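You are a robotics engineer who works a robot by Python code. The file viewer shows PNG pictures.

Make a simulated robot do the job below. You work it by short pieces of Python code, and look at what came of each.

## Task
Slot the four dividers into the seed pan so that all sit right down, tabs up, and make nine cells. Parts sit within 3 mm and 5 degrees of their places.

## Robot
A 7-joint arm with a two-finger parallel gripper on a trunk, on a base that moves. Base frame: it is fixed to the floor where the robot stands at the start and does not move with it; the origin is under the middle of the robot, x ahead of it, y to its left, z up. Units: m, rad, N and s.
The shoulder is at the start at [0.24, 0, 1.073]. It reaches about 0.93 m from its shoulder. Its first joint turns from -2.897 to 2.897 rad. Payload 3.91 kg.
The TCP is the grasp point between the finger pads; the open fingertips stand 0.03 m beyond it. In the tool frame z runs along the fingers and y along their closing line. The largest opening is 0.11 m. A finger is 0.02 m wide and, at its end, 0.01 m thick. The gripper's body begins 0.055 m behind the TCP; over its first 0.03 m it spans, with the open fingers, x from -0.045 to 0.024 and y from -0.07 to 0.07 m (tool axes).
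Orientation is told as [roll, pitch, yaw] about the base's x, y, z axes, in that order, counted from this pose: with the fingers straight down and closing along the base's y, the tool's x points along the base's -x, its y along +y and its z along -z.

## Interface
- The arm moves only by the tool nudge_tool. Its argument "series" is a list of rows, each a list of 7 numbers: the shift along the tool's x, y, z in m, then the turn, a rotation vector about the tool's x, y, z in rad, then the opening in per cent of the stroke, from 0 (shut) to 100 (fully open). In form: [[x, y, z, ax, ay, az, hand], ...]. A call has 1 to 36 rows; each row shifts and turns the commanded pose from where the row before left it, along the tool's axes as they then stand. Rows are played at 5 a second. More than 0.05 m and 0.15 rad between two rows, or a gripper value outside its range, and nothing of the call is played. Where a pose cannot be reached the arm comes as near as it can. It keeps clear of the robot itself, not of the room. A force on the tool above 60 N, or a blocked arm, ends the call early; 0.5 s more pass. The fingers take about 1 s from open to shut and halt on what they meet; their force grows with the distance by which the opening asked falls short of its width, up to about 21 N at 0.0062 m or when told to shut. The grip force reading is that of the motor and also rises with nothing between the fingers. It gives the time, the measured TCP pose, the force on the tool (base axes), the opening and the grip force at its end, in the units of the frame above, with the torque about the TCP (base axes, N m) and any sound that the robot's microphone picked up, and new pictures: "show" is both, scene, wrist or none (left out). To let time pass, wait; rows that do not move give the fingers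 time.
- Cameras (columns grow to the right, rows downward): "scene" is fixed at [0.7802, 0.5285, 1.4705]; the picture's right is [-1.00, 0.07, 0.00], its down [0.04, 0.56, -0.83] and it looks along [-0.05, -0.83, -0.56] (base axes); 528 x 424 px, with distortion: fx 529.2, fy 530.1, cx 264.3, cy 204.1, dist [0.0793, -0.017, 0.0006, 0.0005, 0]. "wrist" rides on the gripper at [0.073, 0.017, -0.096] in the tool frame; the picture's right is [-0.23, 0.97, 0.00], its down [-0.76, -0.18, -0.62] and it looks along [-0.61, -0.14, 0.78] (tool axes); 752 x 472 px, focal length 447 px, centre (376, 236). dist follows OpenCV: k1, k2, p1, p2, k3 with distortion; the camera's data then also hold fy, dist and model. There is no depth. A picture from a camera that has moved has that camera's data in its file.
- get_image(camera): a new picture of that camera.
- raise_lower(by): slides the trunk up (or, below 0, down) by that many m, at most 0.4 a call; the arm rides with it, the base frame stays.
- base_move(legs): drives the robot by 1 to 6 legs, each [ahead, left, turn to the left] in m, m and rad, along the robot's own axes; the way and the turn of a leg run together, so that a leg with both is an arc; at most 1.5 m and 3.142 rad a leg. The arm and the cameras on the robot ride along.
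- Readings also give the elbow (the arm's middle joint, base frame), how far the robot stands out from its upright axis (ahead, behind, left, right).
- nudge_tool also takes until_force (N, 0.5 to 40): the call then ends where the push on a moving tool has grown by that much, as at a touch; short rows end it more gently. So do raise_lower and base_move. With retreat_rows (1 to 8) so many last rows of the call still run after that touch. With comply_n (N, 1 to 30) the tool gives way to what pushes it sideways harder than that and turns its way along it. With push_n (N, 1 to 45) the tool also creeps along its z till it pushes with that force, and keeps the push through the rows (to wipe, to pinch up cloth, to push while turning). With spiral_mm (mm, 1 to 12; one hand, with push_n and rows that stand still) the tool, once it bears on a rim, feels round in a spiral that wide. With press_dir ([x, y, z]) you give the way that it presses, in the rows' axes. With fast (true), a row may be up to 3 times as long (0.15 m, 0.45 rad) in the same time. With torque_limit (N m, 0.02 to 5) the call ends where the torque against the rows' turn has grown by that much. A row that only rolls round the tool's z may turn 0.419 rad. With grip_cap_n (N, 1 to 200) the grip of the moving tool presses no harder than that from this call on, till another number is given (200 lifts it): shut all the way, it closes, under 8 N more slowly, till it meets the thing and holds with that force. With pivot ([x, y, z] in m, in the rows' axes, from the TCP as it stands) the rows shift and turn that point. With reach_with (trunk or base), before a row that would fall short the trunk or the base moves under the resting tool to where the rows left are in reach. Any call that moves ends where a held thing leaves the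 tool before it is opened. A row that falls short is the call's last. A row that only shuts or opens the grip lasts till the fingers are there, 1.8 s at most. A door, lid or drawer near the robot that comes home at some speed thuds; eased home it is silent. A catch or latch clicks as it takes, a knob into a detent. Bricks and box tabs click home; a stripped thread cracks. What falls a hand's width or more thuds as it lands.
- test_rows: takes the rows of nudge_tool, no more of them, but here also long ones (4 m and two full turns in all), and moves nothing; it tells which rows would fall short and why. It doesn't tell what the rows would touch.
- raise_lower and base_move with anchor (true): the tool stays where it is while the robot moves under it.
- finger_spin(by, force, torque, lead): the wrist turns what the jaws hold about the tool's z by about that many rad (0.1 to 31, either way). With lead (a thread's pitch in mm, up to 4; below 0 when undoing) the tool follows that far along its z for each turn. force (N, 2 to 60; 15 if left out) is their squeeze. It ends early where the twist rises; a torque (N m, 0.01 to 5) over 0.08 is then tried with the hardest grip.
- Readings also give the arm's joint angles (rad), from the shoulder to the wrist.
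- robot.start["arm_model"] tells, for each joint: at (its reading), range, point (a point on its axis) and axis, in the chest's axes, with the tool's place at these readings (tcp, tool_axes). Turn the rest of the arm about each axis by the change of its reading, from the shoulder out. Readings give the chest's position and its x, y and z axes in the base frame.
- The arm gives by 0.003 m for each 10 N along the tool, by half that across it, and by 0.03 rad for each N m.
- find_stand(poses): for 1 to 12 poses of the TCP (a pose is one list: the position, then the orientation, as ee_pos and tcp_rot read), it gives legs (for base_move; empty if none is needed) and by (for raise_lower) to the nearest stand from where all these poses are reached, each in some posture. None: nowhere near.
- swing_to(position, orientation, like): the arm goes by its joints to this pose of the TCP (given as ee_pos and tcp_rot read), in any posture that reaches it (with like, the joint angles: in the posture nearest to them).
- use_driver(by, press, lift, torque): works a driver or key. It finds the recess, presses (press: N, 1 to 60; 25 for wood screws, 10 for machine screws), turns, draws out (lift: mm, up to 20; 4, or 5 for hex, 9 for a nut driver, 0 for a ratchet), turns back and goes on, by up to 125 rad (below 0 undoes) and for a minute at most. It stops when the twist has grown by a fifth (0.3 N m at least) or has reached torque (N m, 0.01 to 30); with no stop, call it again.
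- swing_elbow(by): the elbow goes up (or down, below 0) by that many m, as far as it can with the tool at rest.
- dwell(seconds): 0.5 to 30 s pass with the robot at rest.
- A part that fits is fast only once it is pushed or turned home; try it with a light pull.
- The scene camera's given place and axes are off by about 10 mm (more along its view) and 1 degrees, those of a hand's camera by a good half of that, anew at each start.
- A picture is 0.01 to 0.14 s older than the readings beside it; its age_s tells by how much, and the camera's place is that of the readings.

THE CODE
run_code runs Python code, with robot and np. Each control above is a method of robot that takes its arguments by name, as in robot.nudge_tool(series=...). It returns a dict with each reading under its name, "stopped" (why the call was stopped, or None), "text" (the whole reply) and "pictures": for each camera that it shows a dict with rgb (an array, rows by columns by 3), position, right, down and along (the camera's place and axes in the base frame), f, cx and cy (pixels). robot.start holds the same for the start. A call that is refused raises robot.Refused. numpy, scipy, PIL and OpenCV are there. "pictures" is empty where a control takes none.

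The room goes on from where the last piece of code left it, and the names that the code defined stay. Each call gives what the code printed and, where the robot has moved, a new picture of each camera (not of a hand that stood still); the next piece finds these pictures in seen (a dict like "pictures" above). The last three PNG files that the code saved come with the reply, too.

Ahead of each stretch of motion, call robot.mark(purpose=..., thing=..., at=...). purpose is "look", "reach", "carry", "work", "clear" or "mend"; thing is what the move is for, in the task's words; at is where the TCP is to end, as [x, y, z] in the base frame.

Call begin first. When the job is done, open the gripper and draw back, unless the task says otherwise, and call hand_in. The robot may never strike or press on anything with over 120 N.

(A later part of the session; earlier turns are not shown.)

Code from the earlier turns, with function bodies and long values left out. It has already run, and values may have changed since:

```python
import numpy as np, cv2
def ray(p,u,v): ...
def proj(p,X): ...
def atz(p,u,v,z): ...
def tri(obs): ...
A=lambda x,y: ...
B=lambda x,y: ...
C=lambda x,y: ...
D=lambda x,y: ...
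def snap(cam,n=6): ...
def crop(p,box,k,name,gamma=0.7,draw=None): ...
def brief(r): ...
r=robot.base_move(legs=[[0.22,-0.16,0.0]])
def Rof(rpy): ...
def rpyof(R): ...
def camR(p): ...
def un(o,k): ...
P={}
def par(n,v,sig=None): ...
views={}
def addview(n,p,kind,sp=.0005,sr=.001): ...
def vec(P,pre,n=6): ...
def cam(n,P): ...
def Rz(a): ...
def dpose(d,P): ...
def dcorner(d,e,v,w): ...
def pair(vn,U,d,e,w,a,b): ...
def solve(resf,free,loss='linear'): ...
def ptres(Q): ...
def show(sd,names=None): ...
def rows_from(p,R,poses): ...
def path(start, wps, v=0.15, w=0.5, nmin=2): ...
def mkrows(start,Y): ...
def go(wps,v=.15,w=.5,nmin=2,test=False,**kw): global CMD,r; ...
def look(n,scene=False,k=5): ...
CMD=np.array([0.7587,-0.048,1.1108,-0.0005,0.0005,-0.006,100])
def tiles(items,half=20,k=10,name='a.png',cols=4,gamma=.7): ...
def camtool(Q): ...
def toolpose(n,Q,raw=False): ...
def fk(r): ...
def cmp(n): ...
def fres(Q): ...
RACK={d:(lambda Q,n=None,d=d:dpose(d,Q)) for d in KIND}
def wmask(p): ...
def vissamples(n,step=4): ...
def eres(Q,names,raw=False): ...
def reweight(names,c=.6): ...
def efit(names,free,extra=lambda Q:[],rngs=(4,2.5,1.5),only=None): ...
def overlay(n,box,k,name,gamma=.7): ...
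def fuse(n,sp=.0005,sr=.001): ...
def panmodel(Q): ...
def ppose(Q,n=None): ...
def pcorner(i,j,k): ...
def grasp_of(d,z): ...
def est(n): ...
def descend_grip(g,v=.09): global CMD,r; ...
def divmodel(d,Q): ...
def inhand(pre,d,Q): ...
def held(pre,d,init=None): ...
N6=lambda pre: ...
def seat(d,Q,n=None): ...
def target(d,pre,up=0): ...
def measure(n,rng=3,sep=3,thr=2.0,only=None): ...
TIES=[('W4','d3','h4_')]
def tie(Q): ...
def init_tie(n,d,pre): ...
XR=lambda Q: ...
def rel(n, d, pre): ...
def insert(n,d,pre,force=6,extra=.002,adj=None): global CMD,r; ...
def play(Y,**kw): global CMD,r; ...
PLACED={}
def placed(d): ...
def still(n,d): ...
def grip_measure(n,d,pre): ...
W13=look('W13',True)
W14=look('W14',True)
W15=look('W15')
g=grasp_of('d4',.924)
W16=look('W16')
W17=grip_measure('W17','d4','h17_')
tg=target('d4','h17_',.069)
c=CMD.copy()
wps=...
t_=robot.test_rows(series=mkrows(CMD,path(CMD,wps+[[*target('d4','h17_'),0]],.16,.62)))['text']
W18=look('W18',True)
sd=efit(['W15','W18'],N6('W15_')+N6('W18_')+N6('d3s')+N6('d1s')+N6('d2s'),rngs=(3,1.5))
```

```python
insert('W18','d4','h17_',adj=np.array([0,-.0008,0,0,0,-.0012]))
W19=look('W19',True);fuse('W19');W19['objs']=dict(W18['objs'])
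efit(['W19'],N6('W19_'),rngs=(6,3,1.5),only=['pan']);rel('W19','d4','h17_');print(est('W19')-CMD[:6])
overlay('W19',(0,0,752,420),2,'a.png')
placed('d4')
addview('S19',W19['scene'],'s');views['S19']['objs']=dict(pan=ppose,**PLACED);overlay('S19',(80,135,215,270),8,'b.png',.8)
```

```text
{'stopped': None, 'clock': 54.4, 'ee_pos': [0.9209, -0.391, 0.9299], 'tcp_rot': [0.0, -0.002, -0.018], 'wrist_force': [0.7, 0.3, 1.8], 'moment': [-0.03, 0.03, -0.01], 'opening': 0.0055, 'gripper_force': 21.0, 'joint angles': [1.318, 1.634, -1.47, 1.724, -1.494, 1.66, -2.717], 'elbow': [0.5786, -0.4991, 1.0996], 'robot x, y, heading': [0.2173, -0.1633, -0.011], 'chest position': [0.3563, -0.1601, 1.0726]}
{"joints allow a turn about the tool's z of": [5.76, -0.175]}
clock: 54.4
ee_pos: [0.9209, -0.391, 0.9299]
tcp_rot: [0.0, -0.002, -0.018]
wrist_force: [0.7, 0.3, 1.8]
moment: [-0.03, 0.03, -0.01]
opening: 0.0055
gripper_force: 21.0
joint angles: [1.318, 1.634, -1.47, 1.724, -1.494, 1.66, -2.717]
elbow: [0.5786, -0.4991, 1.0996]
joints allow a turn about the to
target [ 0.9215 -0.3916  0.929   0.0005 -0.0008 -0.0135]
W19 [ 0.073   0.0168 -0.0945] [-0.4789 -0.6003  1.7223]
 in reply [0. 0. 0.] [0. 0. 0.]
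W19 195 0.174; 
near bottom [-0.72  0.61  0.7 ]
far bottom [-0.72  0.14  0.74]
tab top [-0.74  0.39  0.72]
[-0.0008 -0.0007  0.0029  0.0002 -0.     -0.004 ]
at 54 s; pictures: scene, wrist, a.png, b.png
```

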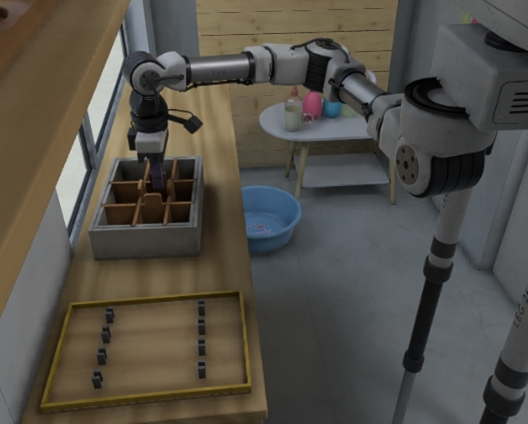

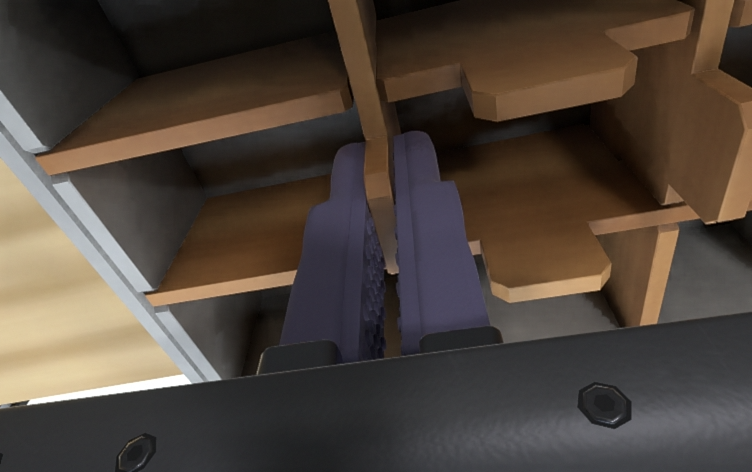

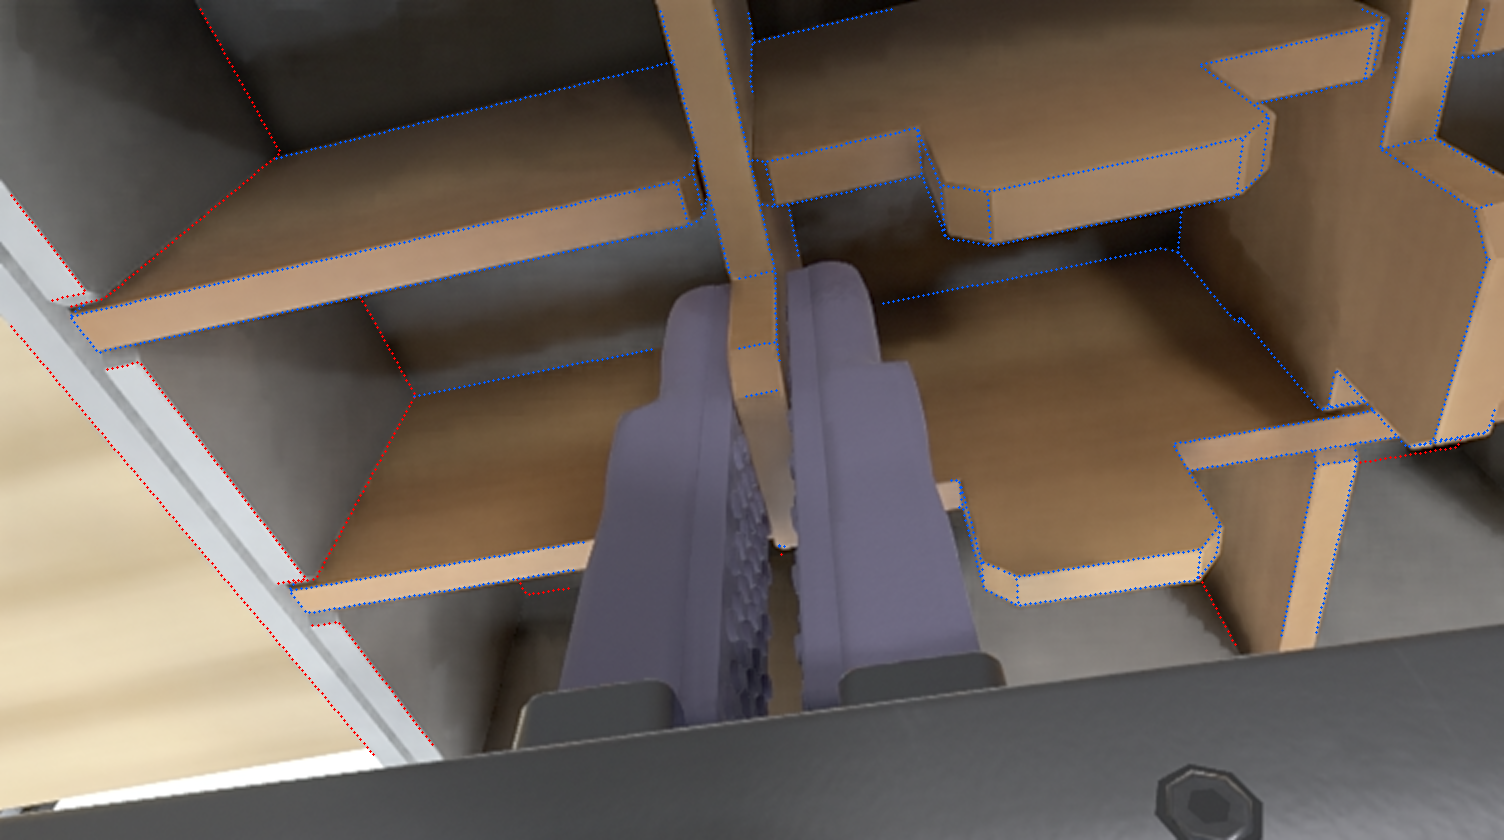

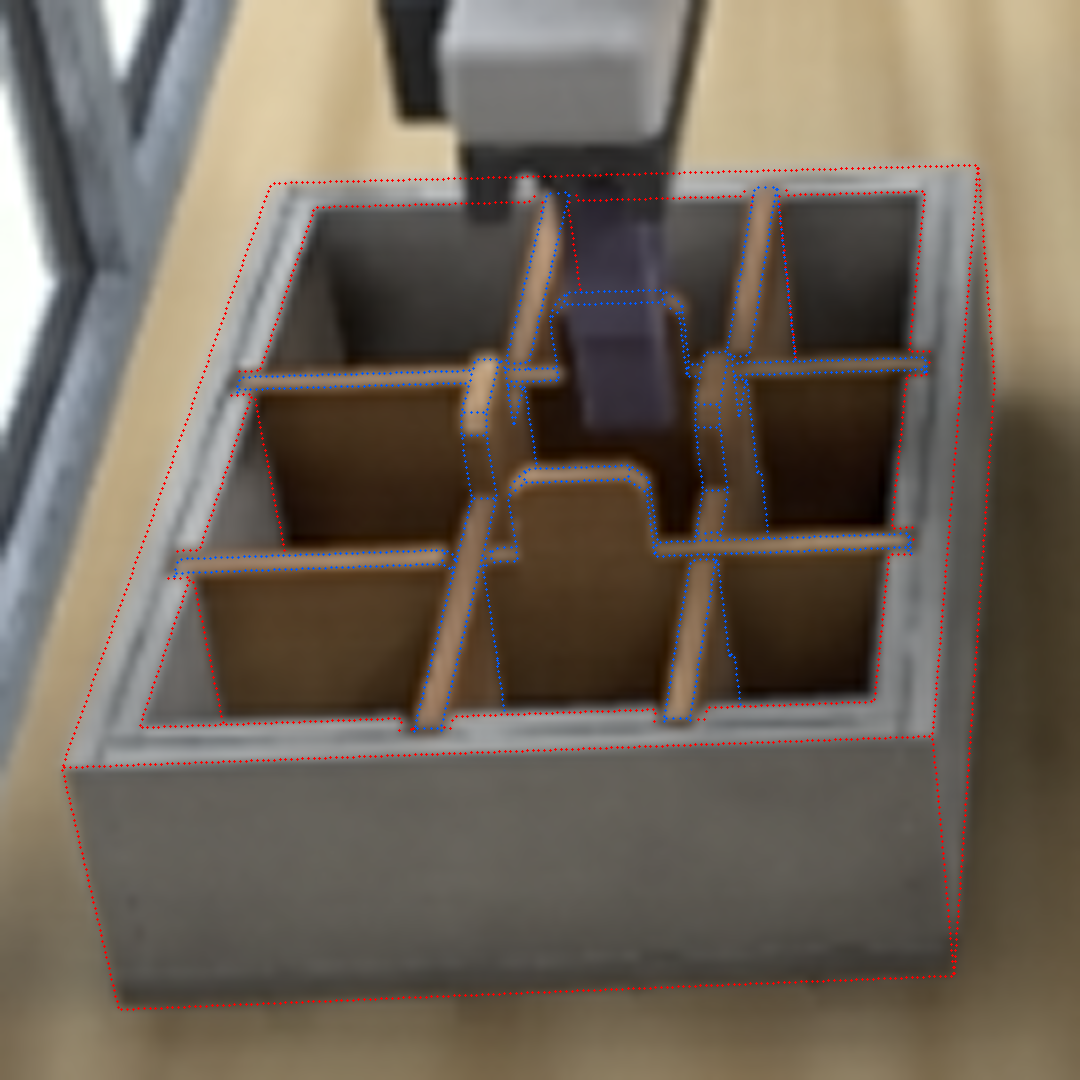

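```python
c=CMD.copy()
robot.mark(purpose='clear',thing='short divider with both slots down',at=[.80,-.385,1.06])
play([np.r_[c[:2],c[2]+.001,c[3:6],19]])
assert r['opening']>.014
go([[c[0],c[1],.972,*c[3:6],19],[c[0]-.03,c[1],1.003,*c[3:6],45],[.80,-.385,1.06,*c[3:6],100]],v=.14,show='wrist')
W20=look('W20',True);fuse('W20');W20['objs']=dict(pan=ppose,**PLACED)
addview('S20',W20['scene'],'s');views['S20']['objs']=dict(W20['objs'])
efit(['W20'],N6('W20_'),rngs=(6,3),only=['pan'])
fr=sum([N6(d+'s') for d in PLACED],[])
sd=efit(['W20','S20'],N6('W20_')+fr,rngs=(3,1.5))
for d in PLACED:e=vec(P,d+'s');print(d,'mm',np.round(e[:3]*1e3,1),'deg',np.round(np.degrees(e[3:]),2))
overlay('W20',(150,80,650,400),3,'a.png');overlay('S20',(80,135,215,270),8,'b.png',.8)
```

```text
{'stopped': None, 'clock': 55.2, 'ee_pos': [0.9209, -0.391, 0.9299], 'tcp_rot': [0.001, -0.001, -0.011], 'wrist_force': [0.2, 0.4, -0.6], 'moment': [-0.03, -0.02, -0.01], 'opening': 0.0208, 'gripper_force': 0.1, 'joint angles': [1.318, 1.634, -1.47, 1.724, -1.494, 1.662, -2.721], 'elbow': [0.5786, -0.4991, 1.0996], 'robot x, y, heading': [0.2173, -0.1633, -0.011], 'chest position': [0.3564, -0.1601, 1.0726]}
{"joints allow a turn about the tool's z of": [5.76, -0.175]}
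{'stopped': None, 'clock': 57.5, 'ee_pos': [0.7993, -0.3847, 1.0613], 'tcp_rot': [-0.001, -0.002, -0.011], 'wrist_force': [0.1, 0.2, -0.1], 'moment': [0.02, 0.01, 0.01], 'opening': 0.1102, 'gripper_force': 0.0, 'joint angles': [1.621, 1.834, -1.211, 1.986, -1.18, 1.777, -2.683], 'elbow': [0.4705, -0.507, 1.177], 'robot x, y, heading': [0.2173, -0.1633, -0.011], 'chest position': [0.3565, -0.1601, 1.0727]}
{"joints allow a turn about the tool's z of": [0.873, -0.349]}
meas-cmd [-0.0007  0.0003  0.0013 -0.0015 -0.001   0.0012]
W20 [ 0.0733  0.0168 -0.0959] [-0.4807 -0.6039  1.7231]
 in reply [0. 0. 0.] [0. 0. 0.]
W20 630 0.086; 
W20 1105 0.075; S20 224 0.112; 
d3 mm [0.5 0.2 0. ] deg [-0.03 -0.31 -0.35]
d1 mm [-0.2  0.3  0.3] deg [ 0.01 -0.02  0.29]
d2 mm [ 0.2 -0.5  0. ] deg [-0.07 -0.05 -0.04]
d4 mm [-0.3  0.2 -0.1] deg [ 0.09 -0.11  0.25]
at 57 s; pictures: scene, wrist, a.png, b.png
```

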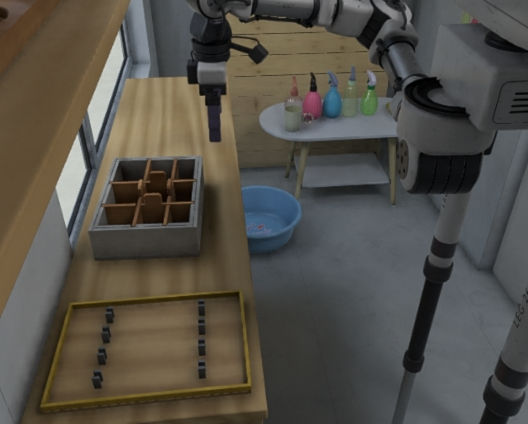

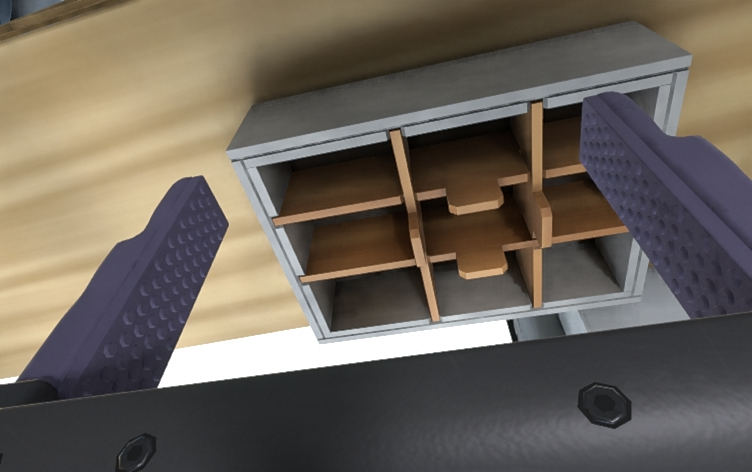

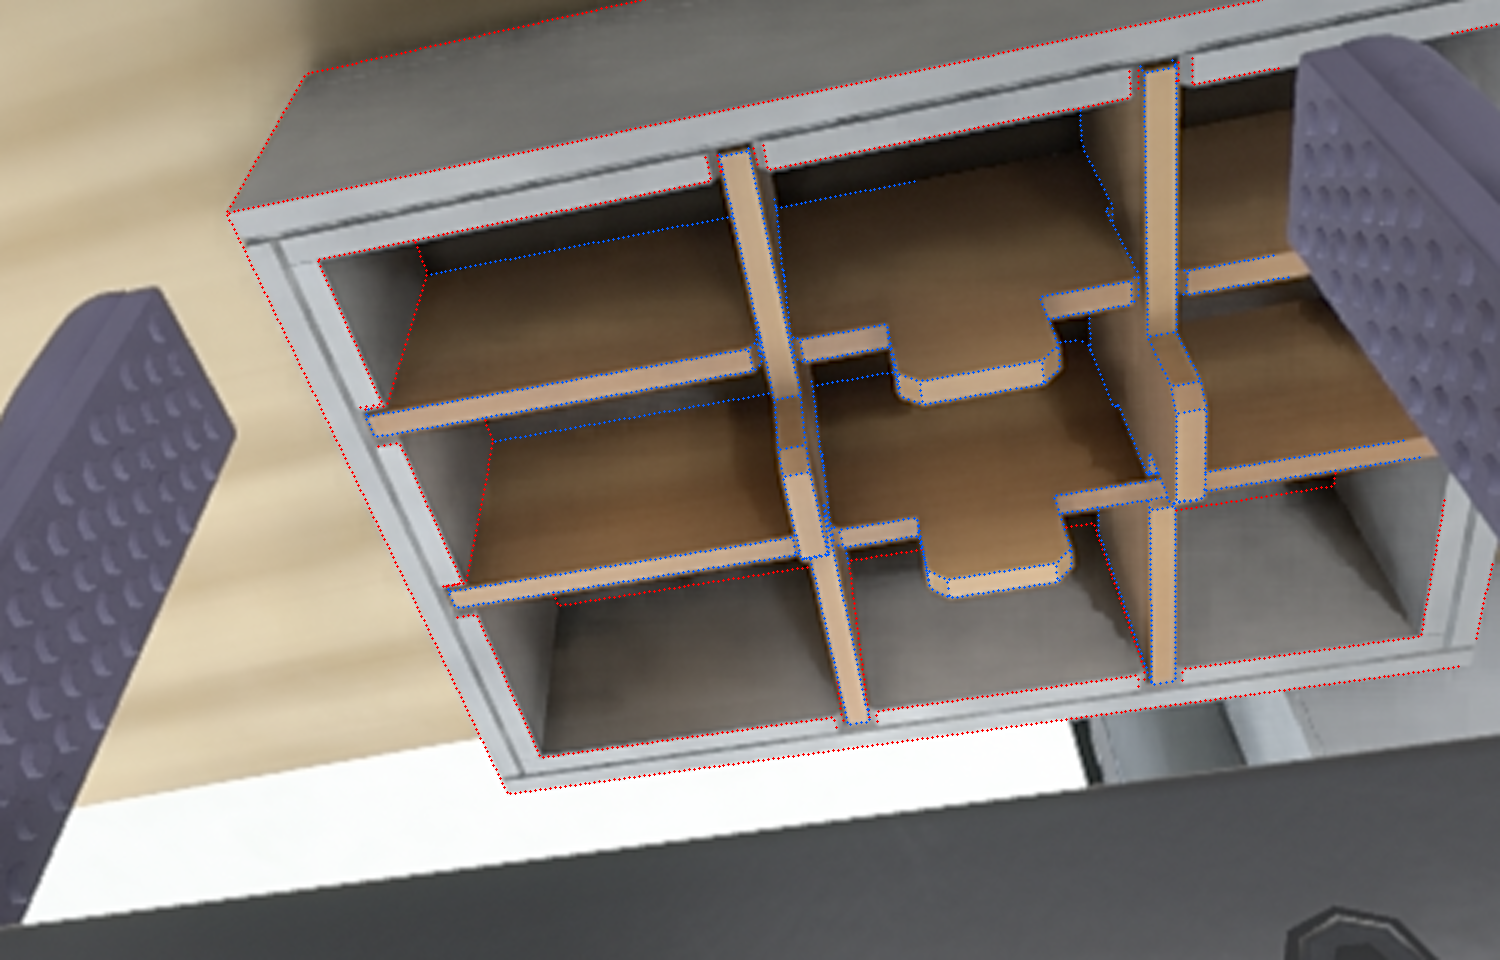

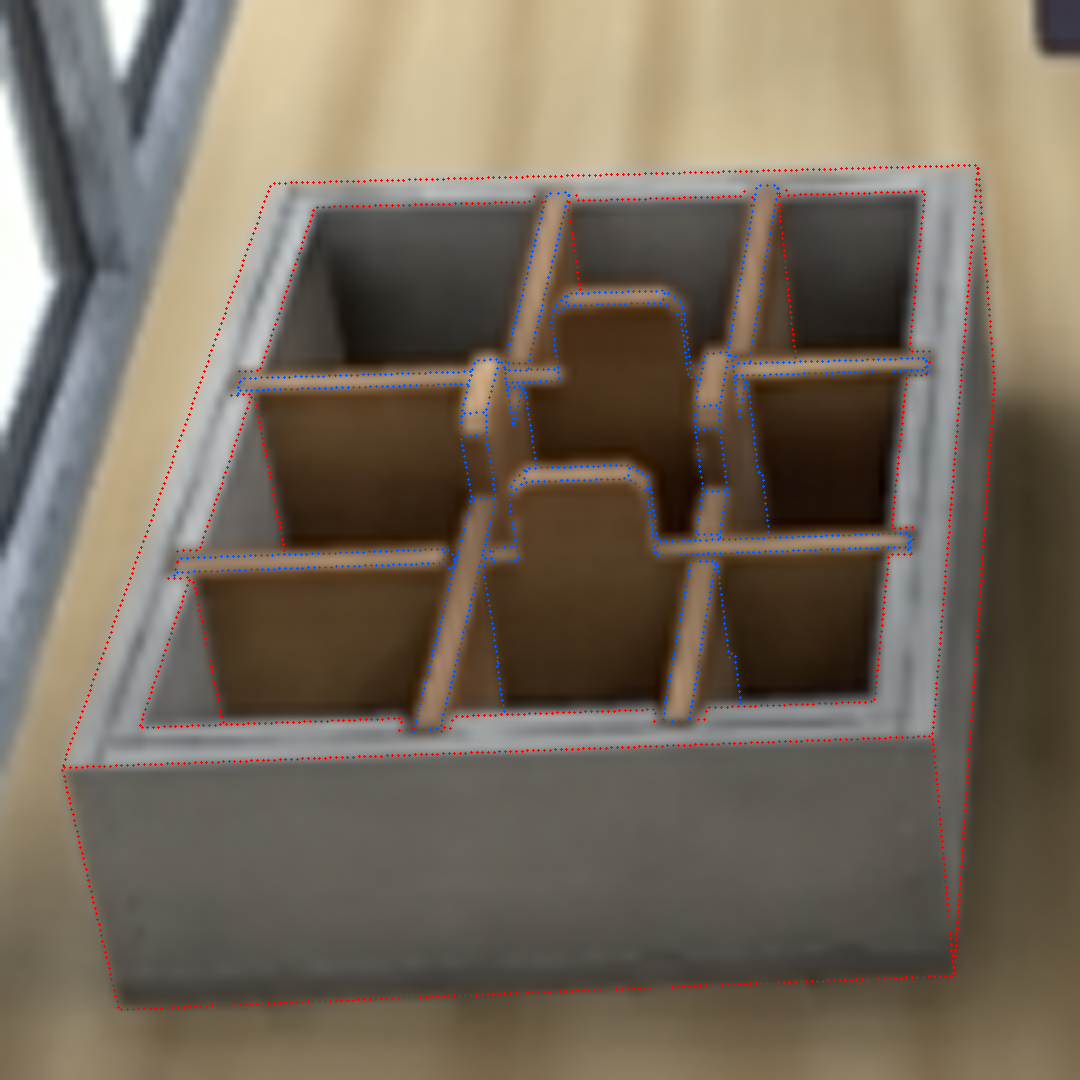

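Request:
hand_in()

```text
Handed in.
```

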